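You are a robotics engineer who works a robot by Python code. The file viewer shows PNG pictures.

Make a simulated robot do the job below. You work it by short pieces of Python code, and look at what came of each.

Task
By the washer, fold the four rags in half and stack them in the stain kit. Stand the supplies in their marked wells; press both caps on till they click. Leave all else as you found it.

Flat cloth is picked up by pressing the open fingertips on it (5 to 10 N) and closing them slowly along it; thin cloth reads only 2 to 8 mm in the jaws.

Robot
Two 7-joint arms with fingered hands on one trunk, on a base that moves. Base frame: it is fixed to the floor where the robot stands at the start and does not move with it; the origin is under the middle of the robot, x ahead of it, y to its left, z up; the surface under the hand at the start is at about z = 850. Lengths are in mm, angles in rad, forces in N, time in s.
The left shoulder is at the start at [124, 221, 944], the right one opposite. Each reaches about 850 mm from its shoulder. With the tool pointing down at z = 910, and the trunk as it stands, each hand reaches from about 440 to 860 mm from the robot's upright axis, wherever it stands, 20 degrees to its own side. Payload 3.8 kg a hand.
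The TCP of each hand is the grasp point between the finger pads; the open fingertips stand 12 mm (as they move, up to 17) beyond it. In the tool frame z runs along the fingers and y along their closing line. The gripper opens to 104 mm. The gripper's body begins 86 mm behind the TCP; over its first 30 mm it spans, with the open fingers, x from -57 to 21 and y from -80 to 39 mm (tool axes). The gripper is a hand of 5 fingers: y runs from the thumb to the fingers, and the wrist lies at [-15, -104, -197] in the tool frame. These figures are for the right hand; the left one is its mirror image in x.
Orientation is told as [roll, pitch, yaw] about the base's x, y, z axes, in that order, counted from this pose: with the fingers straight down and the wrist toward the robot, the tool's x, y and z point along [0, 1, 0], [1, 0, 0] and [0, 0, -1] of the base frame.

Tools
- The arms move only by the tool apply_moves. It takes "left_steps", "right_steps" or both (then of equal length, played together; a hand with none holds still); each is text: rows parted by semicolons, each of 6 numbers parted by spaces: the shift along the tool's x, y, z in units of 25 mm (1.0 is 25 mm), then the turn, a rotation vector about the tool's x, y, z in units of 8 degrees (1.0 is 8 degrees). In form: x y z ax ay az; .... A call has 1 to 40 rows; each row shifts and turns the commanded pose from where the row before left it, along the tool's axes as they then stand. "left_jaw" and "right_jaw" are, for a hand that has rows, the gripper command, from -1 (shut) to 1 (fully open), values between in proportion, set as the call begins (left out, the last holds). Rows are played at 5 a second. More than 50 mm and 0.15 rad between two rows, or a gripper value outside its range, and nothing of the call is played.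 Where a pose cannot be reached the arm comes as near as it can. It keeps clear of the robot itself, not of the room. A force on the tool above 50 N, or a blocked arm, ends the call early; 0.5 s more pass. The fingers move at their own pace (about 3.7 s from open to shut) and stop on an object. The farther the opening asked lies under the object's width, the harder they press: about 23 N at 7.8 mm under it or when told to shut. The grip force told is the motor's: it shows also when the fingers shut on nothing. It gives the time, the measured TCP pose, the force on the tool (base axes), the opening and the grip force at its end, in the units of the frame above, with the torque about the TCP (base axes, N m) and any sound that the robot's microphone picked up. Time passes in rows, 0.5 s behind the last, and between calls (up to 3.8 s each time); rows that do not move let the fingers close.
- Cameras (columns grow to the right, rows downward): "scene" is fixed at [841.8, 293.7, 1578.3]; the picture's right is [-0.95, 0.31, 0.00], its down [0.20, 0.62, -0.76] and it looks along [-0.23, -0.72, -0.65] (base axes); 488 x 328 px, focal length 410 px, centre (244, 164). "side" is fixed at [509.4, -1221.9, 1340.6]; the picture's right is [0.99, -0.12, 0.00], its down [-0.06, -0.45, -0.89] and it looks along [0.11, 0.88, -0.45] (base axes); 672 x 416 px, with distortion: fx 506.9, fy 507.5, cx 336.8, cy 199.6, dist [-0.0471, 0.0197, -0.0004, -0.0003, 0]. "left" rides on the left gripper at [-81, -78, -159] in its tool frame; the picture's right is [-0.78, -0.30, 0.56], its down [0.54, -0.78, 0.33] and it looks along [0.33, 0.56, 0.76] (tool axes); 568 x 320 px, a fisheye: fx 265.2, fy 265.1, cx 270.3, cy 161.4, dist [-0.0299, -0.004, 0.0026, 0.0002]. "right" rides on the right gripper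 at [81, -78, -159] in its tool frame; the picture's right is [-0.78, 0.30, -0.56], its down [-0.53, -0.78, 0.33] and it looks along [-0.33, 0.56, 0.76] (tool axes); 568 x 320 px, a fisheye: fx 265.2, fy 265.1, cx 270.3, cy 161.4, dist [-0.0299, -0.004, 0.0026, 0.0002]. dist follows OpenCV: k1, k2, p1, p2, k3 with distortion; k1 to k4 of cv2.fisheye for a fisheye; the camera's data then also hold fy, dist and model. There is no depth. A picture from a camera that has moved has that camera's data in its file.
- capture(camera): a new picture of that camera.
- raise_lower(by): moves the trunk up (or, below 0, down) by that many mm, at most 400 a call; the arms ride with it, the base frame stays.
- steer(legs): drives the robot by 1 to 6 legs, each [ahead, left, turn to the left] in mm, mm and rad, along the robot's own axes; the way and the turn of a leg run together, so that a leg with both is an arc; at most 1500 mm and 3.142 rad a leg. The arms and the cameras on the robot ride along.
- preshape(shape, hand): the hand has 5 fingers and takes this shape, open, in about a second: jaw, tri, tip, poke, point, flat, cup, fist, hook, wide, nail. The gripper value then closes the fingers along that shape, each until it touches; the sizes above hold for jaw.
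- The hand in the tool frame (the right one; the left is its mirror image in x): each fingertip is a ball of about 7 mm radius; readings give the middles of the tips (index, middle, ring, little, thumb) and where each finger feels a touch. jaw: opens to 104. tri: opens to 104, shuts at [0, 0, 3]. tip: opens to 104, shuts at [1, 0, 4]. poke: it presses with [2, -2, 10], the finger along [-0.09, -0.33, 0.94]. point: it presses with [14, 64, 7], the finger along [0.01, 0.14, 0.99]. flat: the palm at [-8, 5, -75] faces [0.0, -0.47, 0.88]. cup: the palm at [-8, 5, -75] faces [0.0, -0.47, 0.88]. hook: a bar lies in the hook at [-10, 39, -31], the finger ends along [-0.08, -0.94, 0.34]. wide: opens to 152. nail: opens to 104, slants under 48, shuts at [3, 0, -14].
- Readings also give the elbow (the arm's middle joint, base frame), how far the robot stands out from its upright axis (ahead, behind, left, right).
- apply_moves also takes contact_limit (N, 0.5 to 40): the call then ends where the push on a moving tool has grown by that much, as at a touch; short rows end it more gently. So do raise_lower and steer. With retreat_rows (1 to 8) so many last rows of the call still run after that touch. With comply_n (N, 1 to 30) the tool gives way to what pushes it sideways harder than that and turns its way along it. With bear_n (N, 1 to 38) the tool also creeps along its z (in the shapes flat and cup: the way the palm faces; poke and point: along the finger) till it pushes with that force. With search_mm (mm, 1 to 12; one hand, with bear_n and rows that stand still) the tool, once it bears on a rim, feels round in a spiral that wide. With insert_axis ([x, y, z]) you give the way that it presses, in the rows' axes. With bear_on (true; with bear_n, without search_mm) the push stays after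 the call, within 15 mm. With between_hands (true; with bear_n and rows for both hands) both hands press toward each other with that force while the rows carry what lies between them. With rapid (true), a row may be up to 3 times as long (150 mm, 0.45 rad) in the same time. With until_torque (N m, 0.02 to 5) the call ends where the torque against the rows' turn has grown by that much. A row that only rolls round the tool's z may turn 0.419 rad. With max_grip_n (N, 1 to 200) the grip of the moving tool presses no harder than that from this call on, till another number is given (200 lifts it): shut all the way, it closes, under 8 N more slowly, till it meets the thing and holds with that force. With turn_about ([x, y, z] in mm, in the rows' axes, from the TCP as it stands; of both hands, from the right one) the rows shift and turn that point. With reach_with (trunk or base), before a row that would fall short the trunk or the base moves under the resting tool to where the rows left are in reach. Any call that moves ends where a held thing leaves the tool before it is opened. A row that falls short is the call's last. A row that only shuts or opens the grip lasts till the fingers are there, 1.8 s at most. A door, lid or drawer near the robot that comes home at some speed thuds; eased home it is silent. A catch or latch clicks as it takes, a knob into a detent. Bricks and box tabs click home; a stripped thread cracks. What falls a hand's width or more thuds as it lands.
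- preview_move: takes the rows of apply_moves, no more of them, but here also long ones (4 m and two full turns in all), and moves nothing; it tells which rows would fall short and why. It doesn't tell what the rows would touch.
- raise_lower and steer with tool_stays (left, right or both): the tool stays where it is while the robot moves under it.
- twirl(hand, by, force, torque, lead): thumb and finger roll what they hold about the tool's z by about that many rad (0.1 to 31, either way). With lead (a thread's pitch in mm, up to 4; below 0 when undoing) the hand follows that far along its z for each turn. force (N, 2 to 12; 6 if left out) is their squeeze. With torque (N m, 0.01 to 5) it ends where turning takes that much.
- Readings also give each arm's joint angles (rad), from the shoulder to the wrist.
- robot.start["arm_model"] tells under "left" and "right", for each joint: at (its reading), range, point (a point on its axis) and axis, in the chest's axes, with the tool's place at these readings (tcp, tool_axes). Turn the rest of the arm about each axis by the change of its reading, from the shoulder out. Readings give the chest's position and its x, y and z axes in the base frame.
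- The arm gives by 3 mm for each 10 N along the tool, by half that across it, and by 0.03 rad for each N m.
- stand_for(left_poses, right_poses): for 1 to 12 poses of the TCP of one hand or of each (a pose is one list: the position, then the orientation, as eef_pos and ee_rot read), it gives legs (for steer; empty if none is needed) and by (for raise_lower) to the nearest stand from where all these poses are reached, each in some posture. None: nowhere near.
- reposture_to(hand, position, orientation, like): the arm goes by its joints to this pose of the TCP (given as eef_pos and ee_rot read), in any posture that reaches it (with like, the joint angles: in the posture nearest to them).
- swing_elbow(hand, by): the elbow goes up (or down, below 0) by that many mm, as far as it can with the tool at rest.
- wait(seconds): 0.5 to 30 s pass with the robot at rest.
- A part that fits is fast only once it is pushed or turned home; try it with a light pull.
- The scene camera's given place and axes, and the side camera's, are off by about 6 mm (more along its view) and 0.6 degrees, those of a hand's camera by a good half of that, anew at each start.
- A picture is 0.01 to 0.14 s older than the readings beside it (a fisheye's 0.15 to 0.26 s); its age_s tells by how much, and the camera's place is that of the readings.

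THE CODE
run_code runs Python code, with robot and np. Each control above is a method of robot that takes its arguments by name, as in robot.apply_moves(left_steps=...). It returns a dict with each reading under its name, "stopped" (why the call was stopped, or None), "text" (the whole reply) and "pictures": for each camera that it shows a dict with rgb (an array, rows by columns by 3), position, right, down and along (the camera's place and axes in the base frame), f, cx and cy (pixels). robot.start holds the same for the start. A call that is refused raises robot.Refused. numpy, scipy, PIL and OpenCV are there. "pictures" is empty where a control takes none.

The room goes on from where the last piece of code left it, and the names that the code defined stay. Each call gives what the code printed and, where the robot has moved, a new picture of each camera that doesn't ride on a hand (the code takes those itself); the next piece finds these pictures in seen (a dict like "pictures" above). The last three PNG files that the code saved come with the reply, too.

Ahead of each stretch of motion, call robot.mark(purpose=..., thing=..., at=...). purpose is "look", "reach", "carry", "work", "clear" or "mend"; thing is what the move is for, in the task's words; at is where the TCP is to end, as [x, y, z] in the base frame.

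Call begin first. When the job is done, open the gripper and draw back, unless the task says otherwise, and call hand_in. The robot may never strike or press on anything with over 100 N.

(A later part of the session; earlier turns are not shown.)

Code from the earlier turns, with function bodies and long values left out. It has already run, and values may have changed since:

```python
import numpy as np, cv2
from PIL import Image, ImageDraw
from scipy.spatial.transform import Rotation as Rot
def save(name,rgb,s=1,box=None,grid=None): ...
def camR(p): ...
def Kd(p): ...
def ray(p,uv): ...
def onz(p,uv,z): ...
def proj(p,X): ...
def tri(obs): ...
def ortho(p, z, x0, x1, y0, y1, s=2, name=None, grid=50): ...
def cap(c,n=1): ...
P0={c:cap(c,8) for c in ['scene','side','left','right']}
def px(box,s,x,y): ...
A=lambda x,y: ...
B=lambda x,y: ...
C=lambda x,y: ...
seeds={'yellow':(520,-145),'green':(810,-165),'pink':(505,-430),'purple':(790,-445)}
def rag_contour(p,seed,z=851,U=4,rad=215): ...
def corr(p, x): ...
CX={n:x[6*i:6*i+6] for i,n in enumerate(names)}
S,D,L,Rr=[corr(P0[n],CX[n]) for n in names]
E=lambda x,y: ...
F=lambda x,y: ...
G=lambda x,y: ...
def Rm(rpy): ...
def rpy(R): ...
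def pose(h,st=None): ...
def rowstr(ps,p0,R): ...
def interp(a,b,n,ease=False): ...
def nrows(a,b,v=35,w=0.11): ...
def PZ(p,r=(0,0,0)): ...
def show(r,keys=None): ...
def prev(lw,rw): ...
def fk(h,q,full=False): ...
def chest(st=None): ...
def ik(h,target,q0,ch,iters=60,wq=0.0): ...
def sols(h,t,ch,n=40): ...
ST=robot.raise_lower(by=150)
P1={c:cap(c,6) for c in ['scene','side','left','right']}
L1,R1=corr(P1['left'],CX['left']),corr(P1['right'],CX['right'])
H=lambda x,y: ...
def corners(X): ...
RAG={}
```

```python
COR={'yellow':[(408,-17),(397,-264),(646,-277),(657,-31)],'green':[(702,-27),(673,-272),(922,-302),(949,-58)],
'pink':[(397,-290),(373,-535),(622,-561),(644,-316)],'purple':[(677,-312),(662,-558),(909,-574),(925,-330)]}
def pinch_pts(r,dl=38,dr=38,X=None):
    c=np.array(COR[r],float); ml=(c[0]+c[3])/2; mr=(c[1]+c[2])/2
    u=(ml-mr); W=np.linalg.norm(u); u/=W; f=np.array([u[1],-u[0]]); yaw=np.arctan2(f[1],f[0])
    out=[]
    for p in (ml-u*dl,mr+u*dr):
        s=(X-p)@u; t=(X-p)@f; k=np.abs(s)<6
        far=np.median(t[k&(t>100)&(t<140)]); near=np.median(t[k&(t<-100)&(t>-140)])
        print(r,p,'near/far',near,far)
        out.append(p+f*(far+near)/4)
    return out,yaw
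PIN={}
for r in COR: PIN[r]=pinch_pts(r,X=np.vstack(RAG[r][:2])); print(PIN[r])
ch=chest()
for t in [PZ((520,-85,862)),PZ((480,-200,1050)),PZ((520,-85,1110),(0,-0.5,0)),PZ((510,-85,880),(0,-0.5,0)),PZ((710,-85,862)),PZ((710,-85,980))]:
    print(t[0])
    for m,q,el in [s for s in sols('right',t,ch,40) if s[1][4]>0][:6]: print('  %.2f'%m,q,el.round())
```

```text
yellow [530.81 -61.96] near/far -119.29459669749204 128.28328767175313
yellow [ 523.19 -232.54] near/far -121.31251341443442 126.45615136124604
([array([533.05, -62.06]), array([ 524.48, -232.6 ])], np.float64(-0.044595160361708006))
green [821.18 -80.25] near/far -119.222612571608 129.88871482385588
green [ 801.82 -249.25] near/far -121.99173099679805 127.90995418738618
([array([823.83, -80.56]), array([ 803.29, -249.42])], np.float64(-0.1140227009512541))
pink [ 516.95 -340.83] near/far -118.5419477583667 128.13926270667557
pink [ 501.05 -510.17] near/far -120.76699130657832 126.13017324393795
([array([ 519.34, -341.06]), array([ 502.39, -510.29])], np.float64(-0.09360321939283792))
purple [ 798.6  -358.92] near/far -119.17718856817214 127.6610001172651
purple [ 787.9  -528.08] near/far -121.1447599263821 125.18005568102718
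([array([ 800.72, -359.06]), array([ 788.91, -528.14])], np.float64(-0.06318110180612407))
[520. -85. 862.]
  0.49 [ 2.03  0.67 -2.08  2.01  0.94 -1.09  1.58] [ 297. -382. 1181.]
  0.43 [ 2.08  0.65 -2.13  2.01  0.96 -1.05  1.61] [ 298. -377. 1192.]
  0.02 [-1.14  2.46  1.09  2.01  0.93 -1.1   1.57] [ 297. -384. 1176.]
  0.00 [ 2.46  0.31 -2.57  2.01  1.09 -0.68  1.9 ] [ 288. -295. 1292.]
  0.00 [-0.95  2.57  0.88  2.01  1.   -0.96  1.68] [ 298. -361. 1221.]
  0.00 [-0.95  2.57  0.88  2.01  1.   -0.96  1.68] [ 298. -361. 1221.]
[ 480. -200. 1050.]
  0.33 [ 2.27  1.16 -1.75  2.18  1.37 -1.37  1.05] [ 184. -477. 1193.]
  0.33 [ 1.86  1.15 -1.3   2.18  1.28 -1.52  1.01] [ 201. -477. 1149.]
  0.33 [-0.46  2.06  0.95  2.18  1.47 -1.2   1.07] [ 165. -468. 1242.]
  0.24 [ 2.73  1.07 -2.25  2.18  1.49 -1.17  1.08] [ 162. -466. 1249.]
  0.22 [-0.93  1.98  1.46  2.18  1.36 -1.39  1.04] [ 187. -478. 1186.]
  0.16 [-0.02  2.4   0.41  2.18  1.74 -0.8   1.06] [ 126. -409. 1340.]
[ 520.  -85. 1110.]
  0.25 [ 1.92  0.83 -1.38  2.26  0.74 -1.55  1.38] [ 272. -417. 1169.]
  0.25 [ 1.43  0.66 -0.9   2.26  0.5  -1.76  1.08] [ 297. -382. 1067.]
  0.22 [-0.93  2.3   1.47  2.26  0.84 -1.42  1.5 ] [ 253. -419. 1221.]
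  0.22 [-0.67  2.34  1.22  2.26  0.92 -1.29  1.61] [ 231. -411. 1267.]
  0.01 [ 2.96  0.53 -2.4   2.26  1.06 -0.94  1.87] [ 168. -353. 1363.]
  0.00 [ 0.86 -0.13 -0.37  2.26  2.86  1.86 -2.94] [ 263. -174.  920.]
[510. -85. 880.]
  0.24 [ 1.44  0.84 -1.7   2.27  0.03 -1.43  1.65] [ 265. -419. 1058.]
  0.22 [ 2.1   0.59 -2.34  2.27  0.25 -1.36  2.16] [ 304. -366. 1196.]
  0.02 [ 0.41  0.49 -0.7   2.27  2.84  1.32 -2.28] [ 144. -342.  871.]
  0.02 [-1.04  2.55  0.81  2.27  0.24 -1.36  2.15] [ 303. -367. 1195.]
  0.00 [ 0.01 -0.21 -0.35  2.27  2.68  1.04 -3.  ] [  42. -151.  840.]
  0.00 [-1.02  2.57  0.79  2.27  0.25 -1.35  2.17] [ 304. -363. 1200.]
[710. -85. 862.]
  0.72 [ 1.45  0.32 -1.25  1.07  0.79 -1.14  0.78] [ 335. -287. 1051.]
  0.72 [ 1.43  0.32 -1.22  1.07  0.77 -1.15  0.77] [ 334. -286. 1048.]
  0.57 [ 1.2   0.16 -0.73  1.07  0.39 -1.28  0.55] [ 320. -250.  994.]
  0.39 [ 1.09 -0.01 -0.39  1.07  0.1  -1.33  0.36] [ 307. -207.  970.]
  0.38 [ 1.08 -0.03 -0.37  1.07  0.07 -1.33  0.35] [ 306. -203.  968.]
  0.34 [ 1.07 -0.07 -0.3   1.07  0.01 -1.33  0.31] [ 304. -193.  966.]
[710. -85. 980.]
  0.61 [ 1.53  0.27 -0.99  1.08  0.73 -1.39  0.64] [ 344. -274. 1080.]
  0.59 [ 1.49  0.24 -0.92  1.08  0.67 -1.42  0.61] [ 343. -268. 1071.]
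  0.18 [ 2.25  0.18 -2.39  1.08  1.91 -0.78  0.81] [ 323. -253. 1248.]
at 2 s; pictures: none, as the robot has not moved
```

```python
def base(st=None): return np.array((st or ST)['robot x, y, heading'],float)
def drive(x,y,th,**kw):
    global ST
    b=base(); d=np.array([x,y])-b[:2]; dth=th-b[2]; a=b[2]+dth/2
    k=1 if abs(dth)<1e-4 else (dth/2)/np.sin(dth/2)
    leg=[k*(np.cos(a)*d[0]+np.sin(a)*d[1]),k*(-np.sin(a)*d[0]+np.cos(a)*d[1]),dth]
    ST=robot.steer(legs=[[float(v) for v in leg]],**kw); return ST
def rel(p,r=(0,0,0),b=None):
    b=base() if b is None else b; c,s=np.cos(b[2]),np.sin(b[2])
    return [b[0]+c*p[0]-s*p[1],b[1]+s*p[0]+c*p[1],p[2]],[r[0],r[1],r[2]+b[2]]
t=PZ((470,-260,1090)); q1,e,er,pp=ik('right',t,[1.8,1.2,-1.25,2.15,1.3,-1.5,1.0],ch); print(q1,e)
q0=np.array(ST['right_joint angles'])
for s in np.linspace(0,1,7):
    p,R,pp,_=fk('right',q0+(q1-q0)*s,True); print((ch[0]+ch[1]@p).round(),(ch[0]+ch[1]@pp[3]).round())
robot.mark(purpose='reach',thing='pink rag',at=[502,-510,862])
drive(-10,-394,-0.07); show(ST)
```

```text
[ 1.87  1.29 -1.19  2.14  1.4  -1.55  0.82] 7.02678067313518e-05
[ 366. -472. 1162.] [  64. -514. 1099.]
[ 395. -441. 1143.] [  82. -512. 1091.]
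[ 421. -401. 1129.] [ 103. -509. 1089.]
[ 442. -358. 1120.] [ 124. -506. 1095.]
[ 457. -317. 1111.] [ 143. -502. 1107.]
[ 466. -282. 1102.] [ 156. -498. 1126.]
[ 470. -260. 1090.] [ 163. -495. 1149.]
t 5.4 stopped: None
left [483.3, -473.3, 1213.2] [0.002, -0.002, -0.075] F [0.0, -0.1, 0.0] T [0.01, 0.0, 0.01] w 103.8 g 0.0 q [2.014, 0.129, -1.019, 1.449, 1.107, -1.981, 1.107] el [342.9, -186.1, 1220.1]
right [327.4, -891.1, 1163.8] [-0.005, 0.003, -0.065] F [-0.2, -0.1, 0.0] T [0.02, -0.03, 0.02] w 103.8 g 0.1 q [-0.093, 1.4, 1.169, 1.902, 1.552, -1.852, 0.178] el [23.1, -914.0, 1099.9]
{'trunk travel left (down, up)': [-205.0, 251.0], 'robot x, y, heading': [-7.3, -401.0, -0.063], 'stands out': [570.0, 320.0, 340.0, 570.0], 'chest position': [11.8, -397.7, 1131.3]}
at 5 s; pictures: scene, side
```

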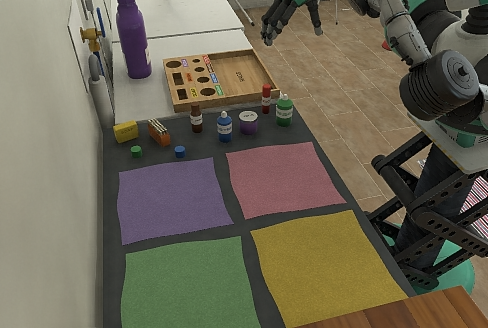

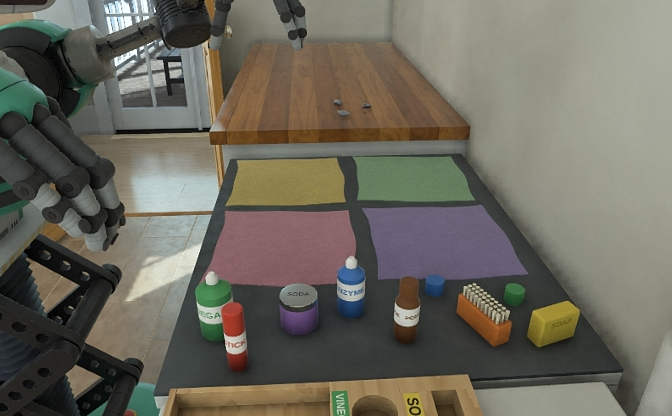

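```python
P2={c:cap(c,6) for c in ['left','right']}
p,r=rel((470,-260,1090))
ST=robot.reposture_to(hand='right',position=p,orientation=r,like=[float(v) for v in q1]); show(ST)
P3={c:cap(c,6) for c in ['right']}
save('a.png',P2['left']['rgb'],2,None,20)
save('b.png',P2['right']['rgb'],2,None,20)
save('c.png',P3['right']['rgb'],2,None,20)
```

```text
t 9.4 stopped: None
left [483.4, -474.5, 1213.1] [0.002, -0.002, -0.075] F [0.1, 0.1, 0.2] T [-0.01, 0.04, -0.01] w 103.8 g 0.0 q [2.012, 0.129, -1.019, 1.449, 1.107, -1.981, 1.107] el [342.9, -186.1, 1220.1]
right [445.7, -689.9, 1089.2] [0.002, -0.004, -0.059] F [0.1, -0.2, 0.0] T [0.04, 0.01, 0.02] w 103.8 g 0.1 q [1.801, 1.297, -1.117, 2.138, 1.388, -1.553, 0.805] el [123.0, -902.0, 1145.1]
{'trunk travel left (down, up)': [-205.0, 251.0], 'robot x, y, heading': [-7.3, -400.9, -0.063], 'stands out': [570.0, 320.0, 340.0, 570.0], 'chest position': [11.9, -398.9, 1131.3]}
at 9 s; pictures: scene, side, a.png, b.png, c.png
```

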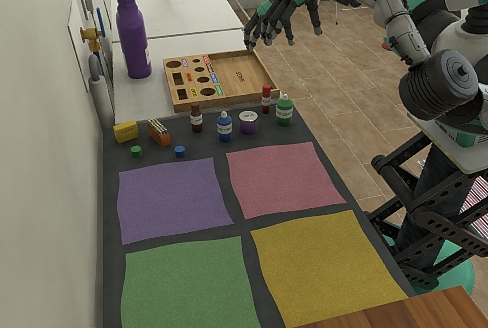

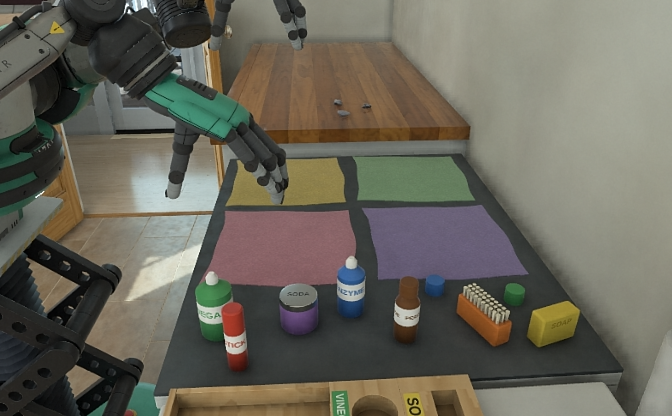

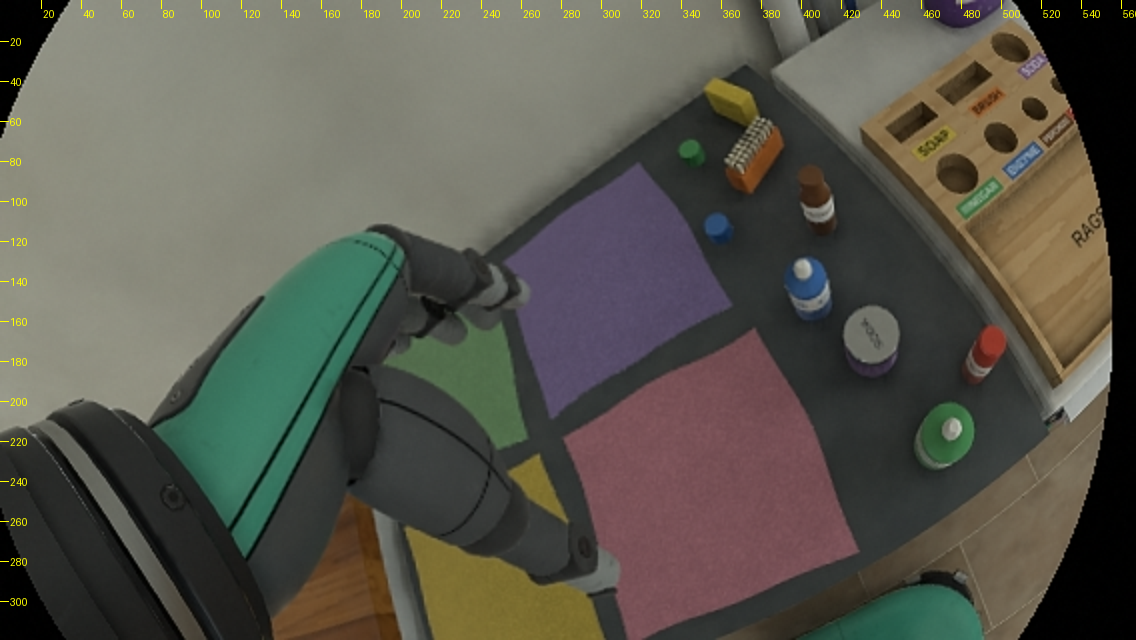

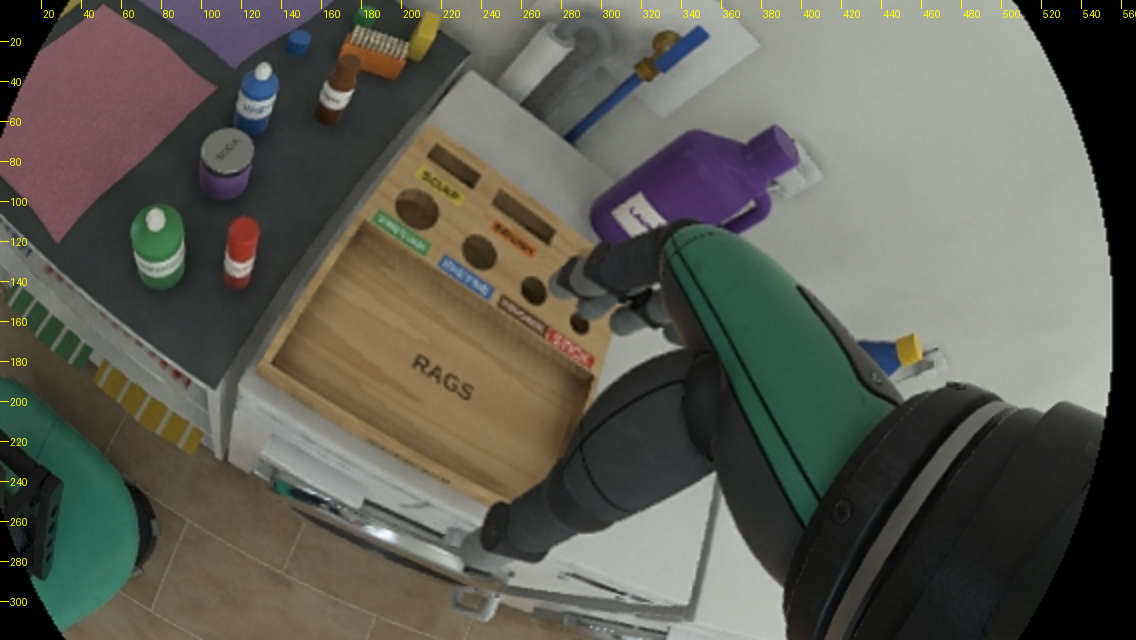

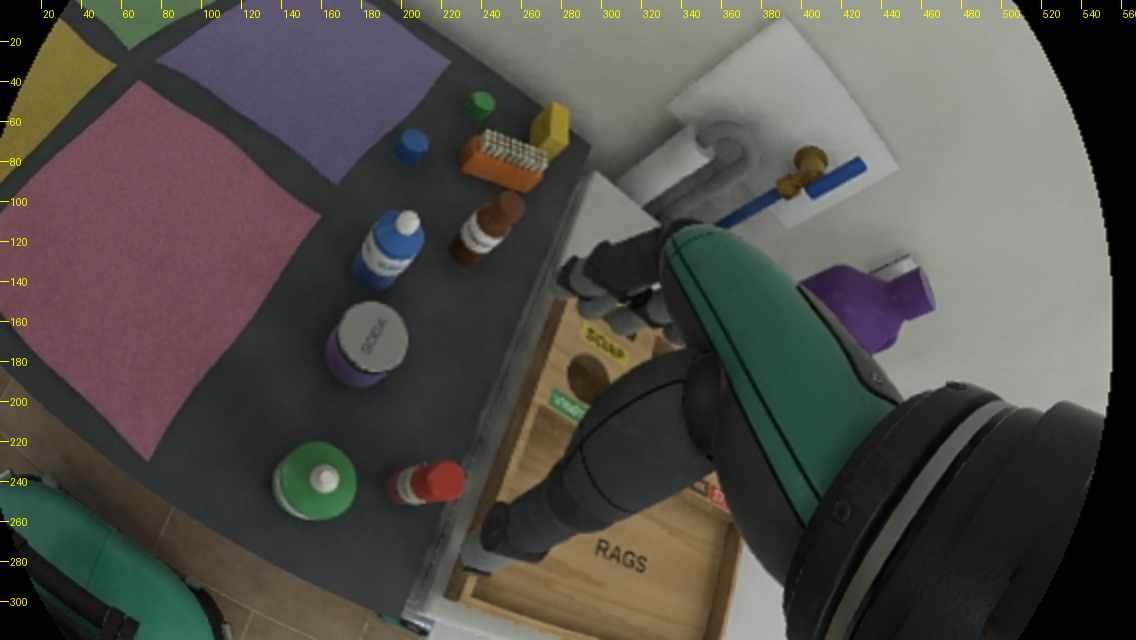

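```python
lib4=r'''
def bez(a,ctrl,b,n,ease=True):
    # smooth curve from pose a to pose b with control points ctrl; n rows, even pace with soft ends
    Pn=np.array([a[0]]+[np.array(c,float) for c in ctrl]+[b[0]]); k=len(Pn)-1
    from math import comb
    ts=np.linspace(0,1,400); Cv=sum(comb(k,i)*(ts**i*(1-ts)**(k-i))[:,None]*Pn[i] for i in range(k+1))
    s=np.r_[0,np.cumsum(np.linalg.norm(np.diff(Cv,axis=0),axis=1))]+ts*1e-6; s/=s[-1]
    w=Rot.from_matrix(a[1].T@b[1]).as_rotvec(); o=[]
    for i in range(1,n+1):
        t=i/n
        if ease: t=0.5*t+0.5*(3*t*t-2*t**3)
        o.append((np.array([np.interp(t,s,Cv[:,j]) for j in range(3)]),a[1]@Rot.from_rotvec(w*t).as_matrix()))
    return o
def jaw(mm): return float(np.clip(-1+2*mm/104,-1,1))
def play(left=None,right=None,lj=None,rj=None,check=True,quiet=False,**kw):
    global ST
    a={}
    if left: a['left_steps']=rowstr(left,*pose('left'))
    if right: a['right_steps']=rowstr(right,*pose('right'))
    if check:
        t=robot.preview_move(**a)['text']
        if not t.startswith('every row'):
            print('PREVIEW:',t); raise RuntimeError('short')
    if lj is not None: a['left_jaw']=lj
    if rj is not None: a['right_jaw']=rj
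    ST=robot.apply_moves(**a,**kw)
    if not quiet: show(ST,[h for h,v in (('left',left),('right',right)) if v])
    return ST
def still(h,n): return [pose(h)]*n
def shifted(a,d): return (a[0]+np.array(d,float),a[1])
'''
open('lib4.py','w').write(lib4); exec(lib4)
(pl,pr),yw=PIN['pink']
gl,gr=PZ((*pl,885),(0,0,yw)),PZ((*pr,885),(0,0,yw))
lw=bez(pose('left'),[(*pl,1080)],gl,13); rw=bez(pose('right'),[(pr[0],pr[1]+10,1080)],gr,13)
play(lw,rw,jaw(56),jaw(56))
print(ST['left_fingertips'],ST['right_fingertips'])
def hands(n=3,s=1.6,name='hands.png'):
    global HP
    HP={c:cap(c,n) for c in ['left','right']}
    save(name,np.vstack([HP['left']['rgb'],HP['right']['rgb']]),s); return HP
P4=hands()
```

```text
t 12.5 stopped: None
left [519.5, -340.9, 884.6] [0.0, 0.0, -0.092] F [0.0, 0.1, 0.3] T [-0.02, 0.03, 0.0] w 55.8 g 0.1 q [1.543, 0.791, -1.492, 2.028, 0.812, -1.358, 1.269] el [299.1, -8.8, 1084.0]
right [502.4, -510.9, 884.4] [0.0, 0.003, -0.098] F [-0.1, -0.2, -0.1] T [0.02, -0.02, 0.02] w 56.1 g 0.1 q [1.536, 0.744, -1.487, 2.03, 0.791, -1.431, 1.351] el [255.0, -812.8, 1080.9]
{"left joints allow a turn about the tool's z of": [3.665, -2.094], "right joints allow a turn about the tool's z of": [1.92, -3.84], 'trunk travel left (down, up)': [-205.0, 251.0], 'robot x, y, heading': [-7.3, -400.9, -0.063], 'stands out': [590.0, 320.0, 470.0, 460.0], 'chest position': [11.8, -398.7, 1131.7]}
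[[-5.9, 34.6, 4.0], [11.3, 35.0, 3.7], [27.0, 36.3, 0.3], [42.4, 34.2, -10.5], [0.5, -36.4, 2.8]] [[6.3, 35.2, 5.0], [-11.3, 34.5, 3.9], [-26.5, 36.3, 0.2], [-42.4, 34.6, -10.2], [-0.1, -36.0, 3.1]]
at 13 s; pictures: scene, side, hands.png
```

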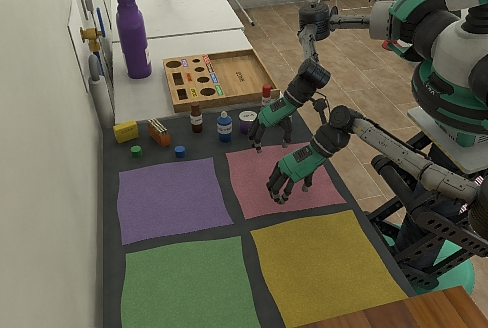

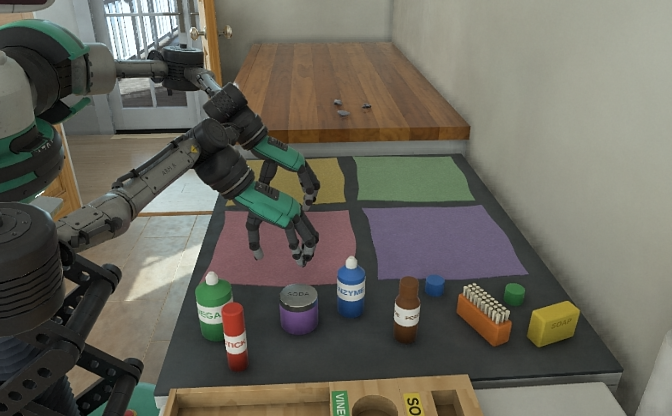

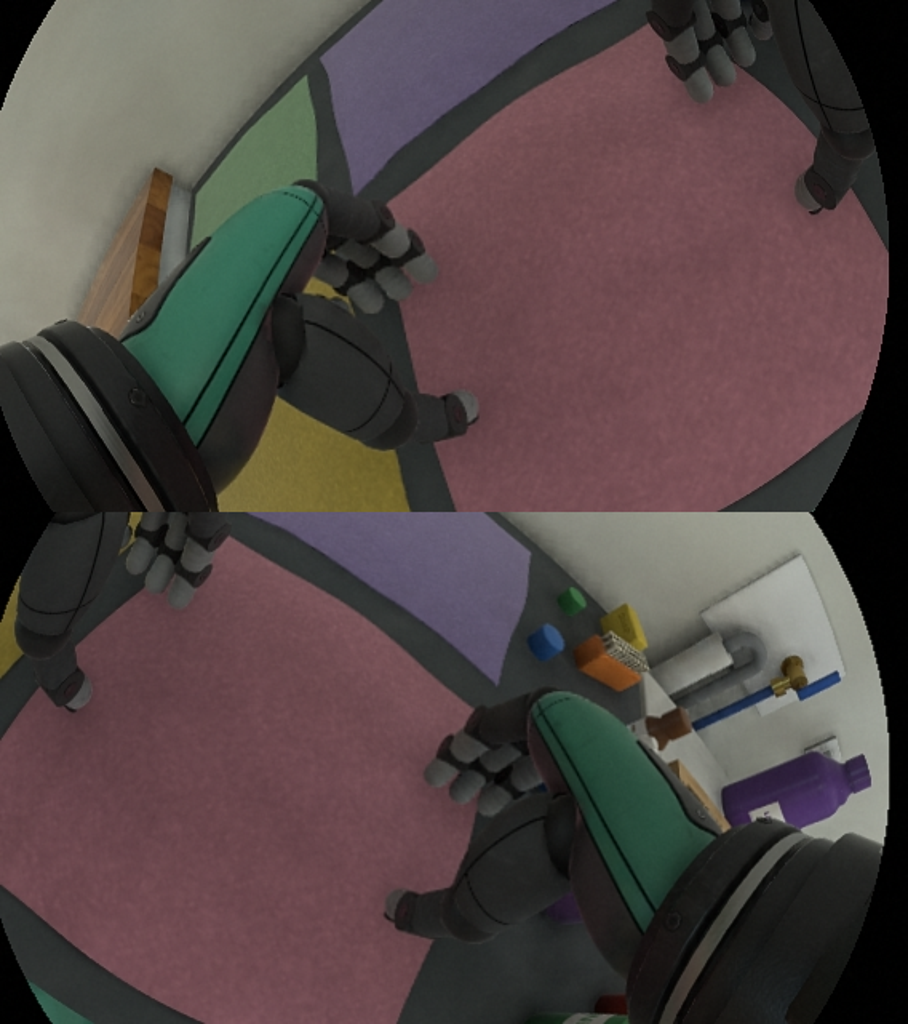

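```python
def overlay(p,X,name=None,s=2,box=None,col=(0,255,255),im=None,r=2):
    box=box or (0,0,p['rgb'].shape[1],p['rgb'].shape[0])
    im=im or save(None,p['rgb'],s,box); d=ImageDraw.Draw(im)
    for u in np.atleast_2d(proj(p,np.array(X,float))):
        x,y=(u[0]-box[0]+.5)*s,(u[1]-box[1]+.5)*s; d.ellipse([x-r,y-r,x+r,y+r],outline=col)
    if name: im.save(name)
    return im
def tips(h,st=None):
    st=st or ST; p,R=pose(h,st); return p+np.array(st[h+'_fingertips'])@R.T
X=np.vstack(RAG['pink'][1:2])[::25]; X=np.c_[X,np.full(len(X),851)]
ims=[]
for h in ('left','right'):
    p=corr(HP[h],CX[h]); im=overlay(p,X); im=overlay(p,np.vstack([tips('left'),tips('right')]),im=im,col=(255,255,0)); ims.append(np.array(im))
Image.fromarray(np.vstack(ims)).save('a.png')
```

```text
at 13 s; pictures: a.png
```

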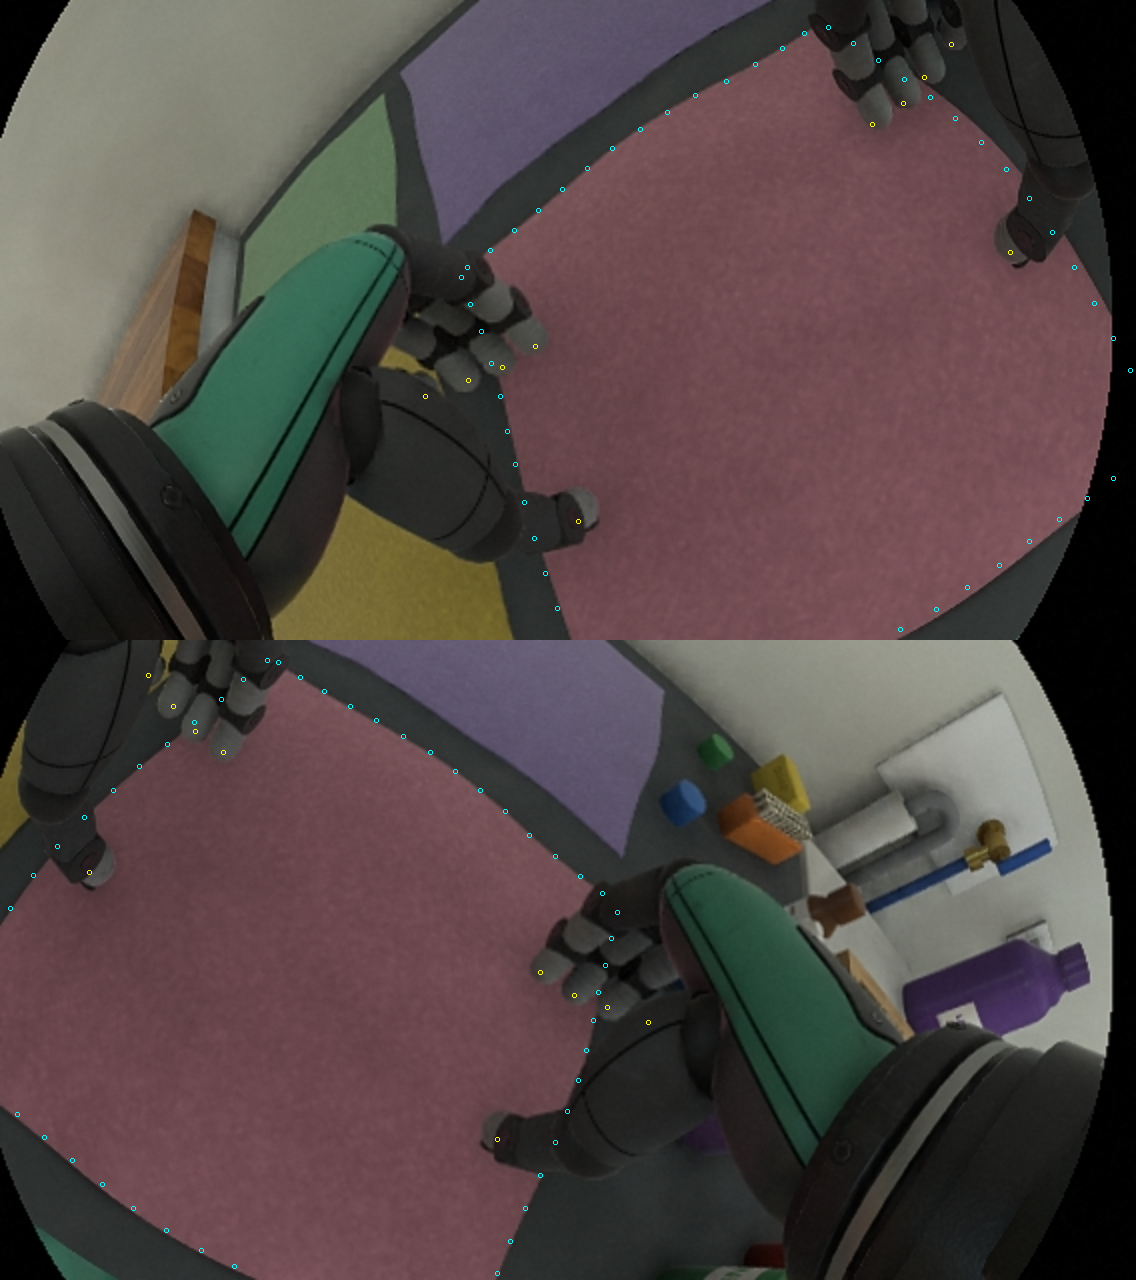

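```python
robot.mark(purpose='reach',thing='pink rag',at=[float(pr[0]),float(pr[1]),861])
gl,gr=PZ((*pl,867),(0,-0.012,yw)),PZ((*pr,867),(0,-0.012,yw))
play(interp(pose('left'),gl,2)+[gl]*5,interp(pose('right'),gr,2)+[gr]*5,bear_n=7)
print(ST['text'])
```

```text
t 14.1 stopped: None
left [519.4, -341.0, 862.2] [-0.003, -0.009, -0.091] F [0.2, 0.2, 7.0] T [0.03, 0.17, 0.02] w 56.1 g 0.1 q [1.497, 0.791, -1.511, 2.018, 0.749, -1.323, 1.29] el [297.0, -8.9, 1073.0]
right [501.9, -509.9, 862.1] [-0.004, -0.009, -0.098] F [-0.1, -1.0, 6.9] T [0.05, 0.25, 0.04] w 56.1 g 0.1 q [1.492, 0.738, -1.513, 2.021, 0.723, -1.403, 1.372] el [254.0, -810.9, 1070.1]
{'left_mean force': [0.68, 0.07, 6.98], 'right_mean force': [0.23, -0.49, 6.69], "left joints allow a turn about the tool's z of": [3.84, -2.094], "right joints allow a turn about the tool's z of": [1.92, -3.84], 'trunk travel left (down, up)': [-205.0, 251.0], 'robot x, y, heading': [-7.3, -400.9, -0.063], 'stands out': [590.0, 320.0, 470.0, 460.0], 'chest position': [10.8, -398.9, 1131.8]}
time_s: 14.1
left_eef_pos: [519.4, -341.0, 862.2]
left_ee_rot: [-0.003, -0.009, -0.091]
left_force: [0.2, 0.2, 7.0]
left_mean force: [0.68, 0.07, 6.98]
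left_torque: [0.03, 0.17, 0.02]
left_gripper_width: 56.1
left_grip_force: 0.1
left_shape: jaw
left_fingertips: [[-5.9, 34.6, 4.0], [11.3, 35.0, 3.7], [27.0, 36.3, 0.3], [42.4, 34.2, -10.5], [0.5, -36.4, 2.8]]
left_joint angles: [1.497, 0.791, -1.511, 2.018, 0.749, -1.323, 1.29]
left_elbow: [297.0, -8.9, 1073.0]
right_eef_pos: [501.9, -509.9, 862.1]
right_ee_rot: [-0.004, -0.009, -0.098]
right_force: [-0.1, -1.0, 6.9]
right_mean force: [0.23, -0.49, 6.69]
right_torque: [0.05, 0.25, 0.04]
right_gripper_width: 56.1
right_grip_force: 0.1
right_shape: jaw
right_fingertips: [[6.3, 35.2, 5.0], [-11.3, 34.5, 3.9], [-26.5, 36.3, 0.2], [-42.4, 34.6, -10.2], [-1.5, -36.0, 3.4]]
right_joint angles: [1.492, 0.738, -1.513, 2.021, 0.723, -1.403, 1.372]
right_elbow: [254.0, -810.9, 1070.1]
left joints allow a turn about the tool's z of: [3.84, -2.094]
right joints allow a turn about the tool's z of: [1.92, -3.84]
trunk travel left (down, up): [-205.0, 251.0]
robot x, y, heading: [-7.3, -400.9, -0.063]
stands out: [590.0, 320.0, 470.0, 460.0]
chest position: [10.8, -398.9, 1131.8]
chest axes: [[0.9844, -0.0637, -0.1641], [0.0646, 0.9979, 0.0001], [0.1637, -0.0106, 0.9864]]
at 14 s; pictures: scene, side
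```

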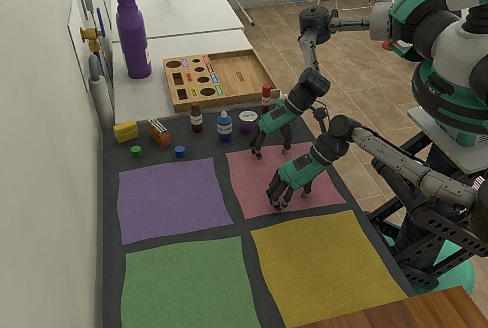

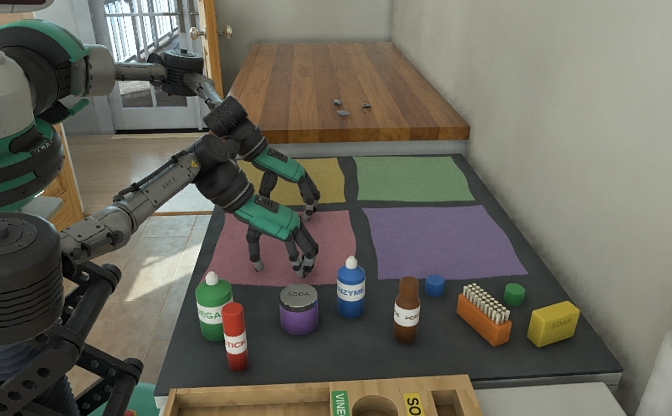

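```python
robot.mark(purpose='work',thing='pink rag',at=[float(pr[0]),float(pr[1]),862])
gl,gr=PZ(pose('left')[0],(0,0.006,yw)),PZ(pose('right')[0],(0,0.014,yw))
play([gl]*4,[gr]*4,bear_n=8,check=False)
print([l for l in ST['text'].split('\n') if 'touch' in l or 'finger' in l])
```

```text
t 15.1 stopped: None
left [519.7, -341.0, 862.1] [0.0, -0.004, -0.096] F [0.7, 0.5, 7.4] T [0.01, -0.02, 0.02] w 56.1 g 0.0 q [1.497, 0.787, -1.511, 2.011, 0.756, -1.323, 1.279] el [298.0, -8.9, 1074.0]
right [502.2, -510.1, 861.9] [0.002, 0.0, -0.091] F [-0.1, -1.2, 7.8] T [-0.04, -0.12, 0.03] w 56.1 g 0.1 q [1.491, 0.74, -1.508, 2.014, 0.737, -1.393, 1.358] el [254.0, -812.1, 1070.2]
{'left_mean force': [0.53, 0.43, 7.36], 'right_mean force': [-0.13, -1.18, 7.18], "left joints allow a turn about the tool's z of": [3.665, -2.094], "right joints allow a turn about the tool's z of": [1.92, -3.84], 'trunk travel left (down, up)': [-205.0, 251.0], 'robot x, y, heading': [-7.3, -400.9, -0.063], 'stands out': [590.0, 320.0, 470.0, 460.0], 'chest position': [10.4, -398.8, 1131.9]}
['left_fingertips: [[-5.9, 34.6, 4.0], [11.3, 35.0, 3.7], [27.0, 36.3, 0.3], [42.4, 34.2, -10.5], [0.5, -36.4, 2.8]]', 'right_fingertips: [[6.3, 35.2, 5.0], [-11.3, 34.5, 3.9], [-26.5, 36.3, 0.2], [-42.4, 34.6, -10.2], [-0.1, -35.9, 3.2]]']
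at 15 s; pictures: scene, side
```

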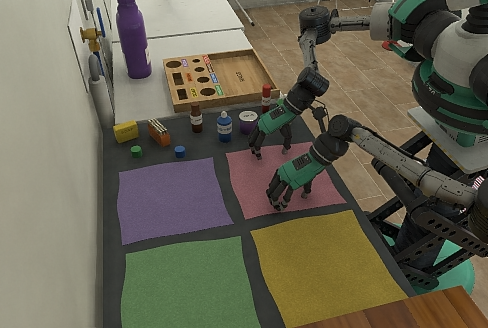

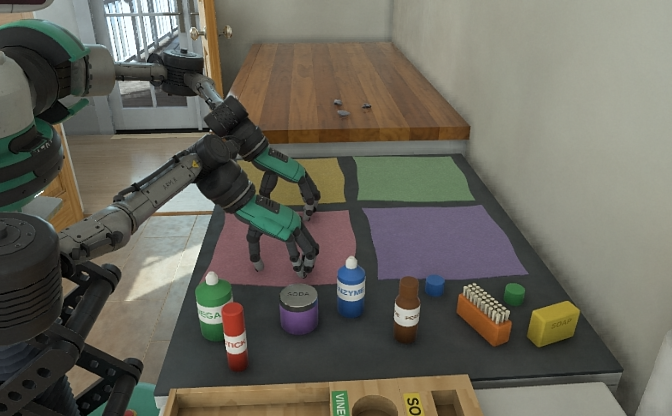

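```python
play(still('left',12),still('right',12),-1,-1,bear_n=8,check=False)
print([l for l in ST['text'].split('\n') if 'touch' in l or 'finger' in l])
hands()
save('a.png',cap('side',3)['rgb'],4,(170,130,420,330))
```

```text
t 20.4 stopped: None
left [521.0, -340.2, 862.4] [-0.002, -0.005, -0.092] F [2.0, 2.4, 9.4] T [-0.07, -0.04, 0.04] w 7.2 g 22.5 q [1.494, 0.787, -1.506, 2.011, 0.752, -1.323, 1.281] el [297.8, -9.0, 1073.2]
right [503.5, -510.3, 861.2] [0.004, 0.0, -0.091] F [2.9, -1.2, 7.2] T [0.03, -0.11, 0.03] w 10.5 g 23.5 q [1.487, 0.744, -1.504, 2.012, 0.735, -1.389, 1.356] el [253.0, -812.0, 1069.1]
{'left_mean force': [2.1, 0.62, 8.71], 'right_mean force': [2.29, -0.53, 8.36], "left joints allow a turn about the tool's z of": [3.665, -2.094], "right joints allow a turn about the tool's z of": [1.92, -3.84], 'trunk travel left (down, up)': [-205.0, 251.0], 'robot x, y, heading': [-7.3, -400.9, -0.063], 'stands out': [580.0, 320.0, 470.0, 460.0], 'chest position': [11.0, -398.5, 1131.8]}
['left_fingertips: [[-6.7, 12.1, 4.0], [11.0, 10.1, 0.9], [26.7, 8.6, -0.3], [42.6, 25.6, -11.7], [-2.3, 5.9, -3.5]]', 'right_fingertips: [[7.2, 9.6, 3.5], [-11.2, 15.8, 3.0], [-26.5, 8.8, 0.1], [-43.0, 35.9, -12.2], [0.9, 4.5, -2.7]]']
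at 20 s; pictures: scene, side, hands.png, a.png
```

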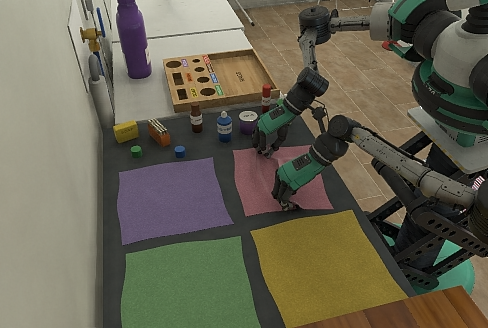

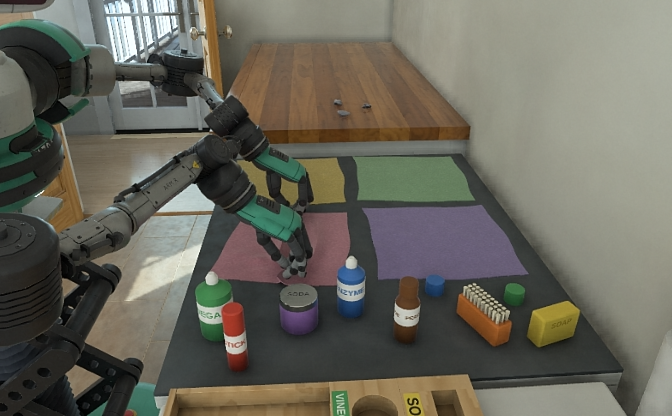

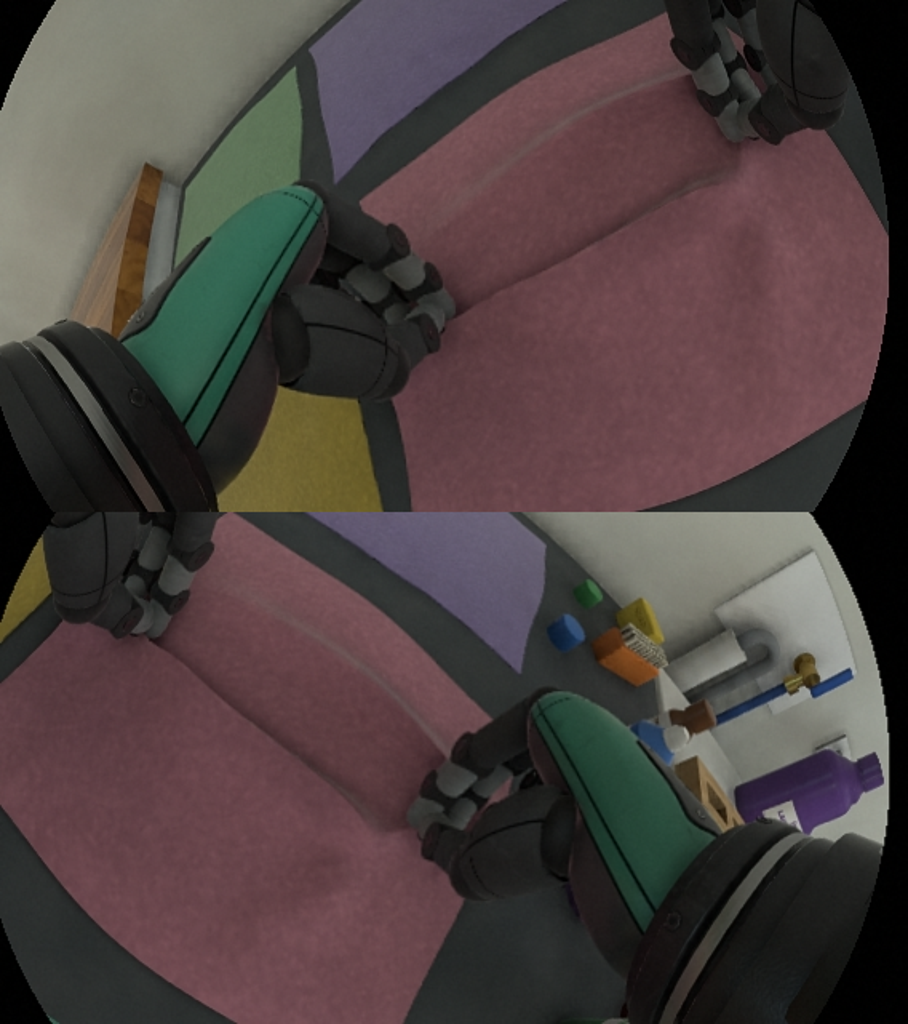

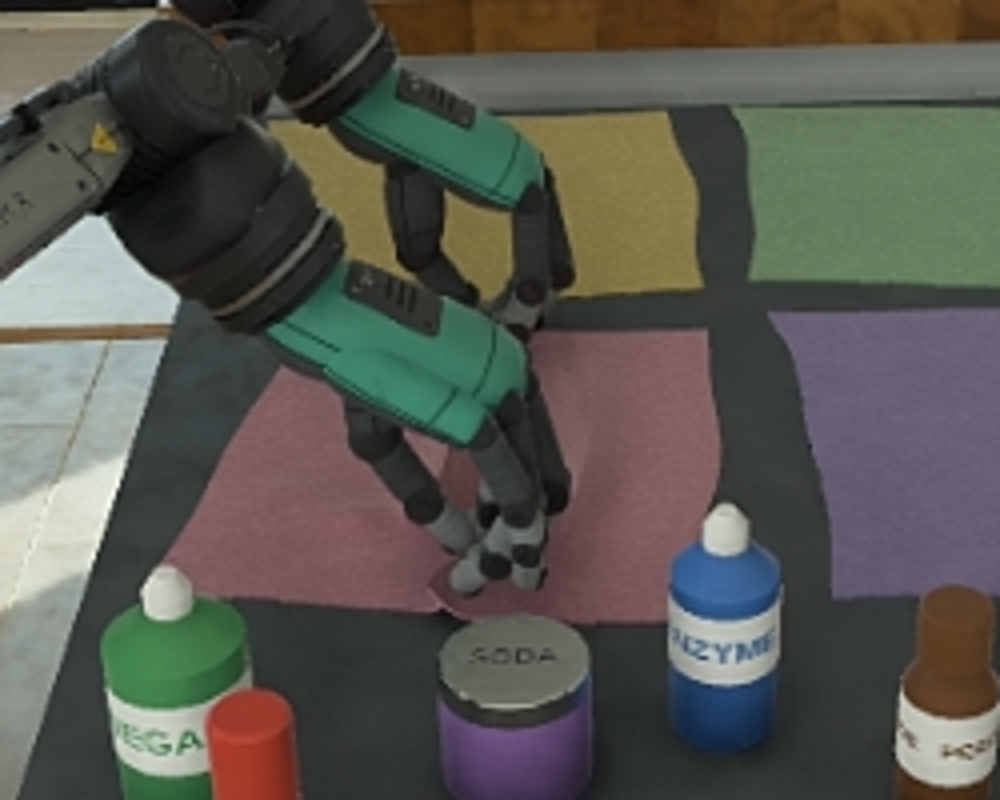

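```python
a=save(None,HP['left']['rgb'],6,(210,130,340,260)); b=save(None,HP['right']['rgb'],6,(210,130,340,260))
c=save(None,HP['left']['rgb'],6,(400,0,530,130)); d=save(None,HP['right']['rgb'],6,(20,0,150,130))
Image.fromarray(np.vstack([np.hstack([a,b]),np.hstack([c,d])])).save('a.png')
o=[ortho(corr(HP[h],CX[h]),852,350,680,-600,-260,2) for h in ('left','right')]
o2=[ortho(corr(cap(h,3),CX[h]),852,350,680,-600,-260,2) for h in ('scene','side')]
Image.fromarray(np.vstack([np.hstack(o),np.hstack(o2)])).save('b.png')
```

```text
at 20 s; pictures: a.png, b.png
```

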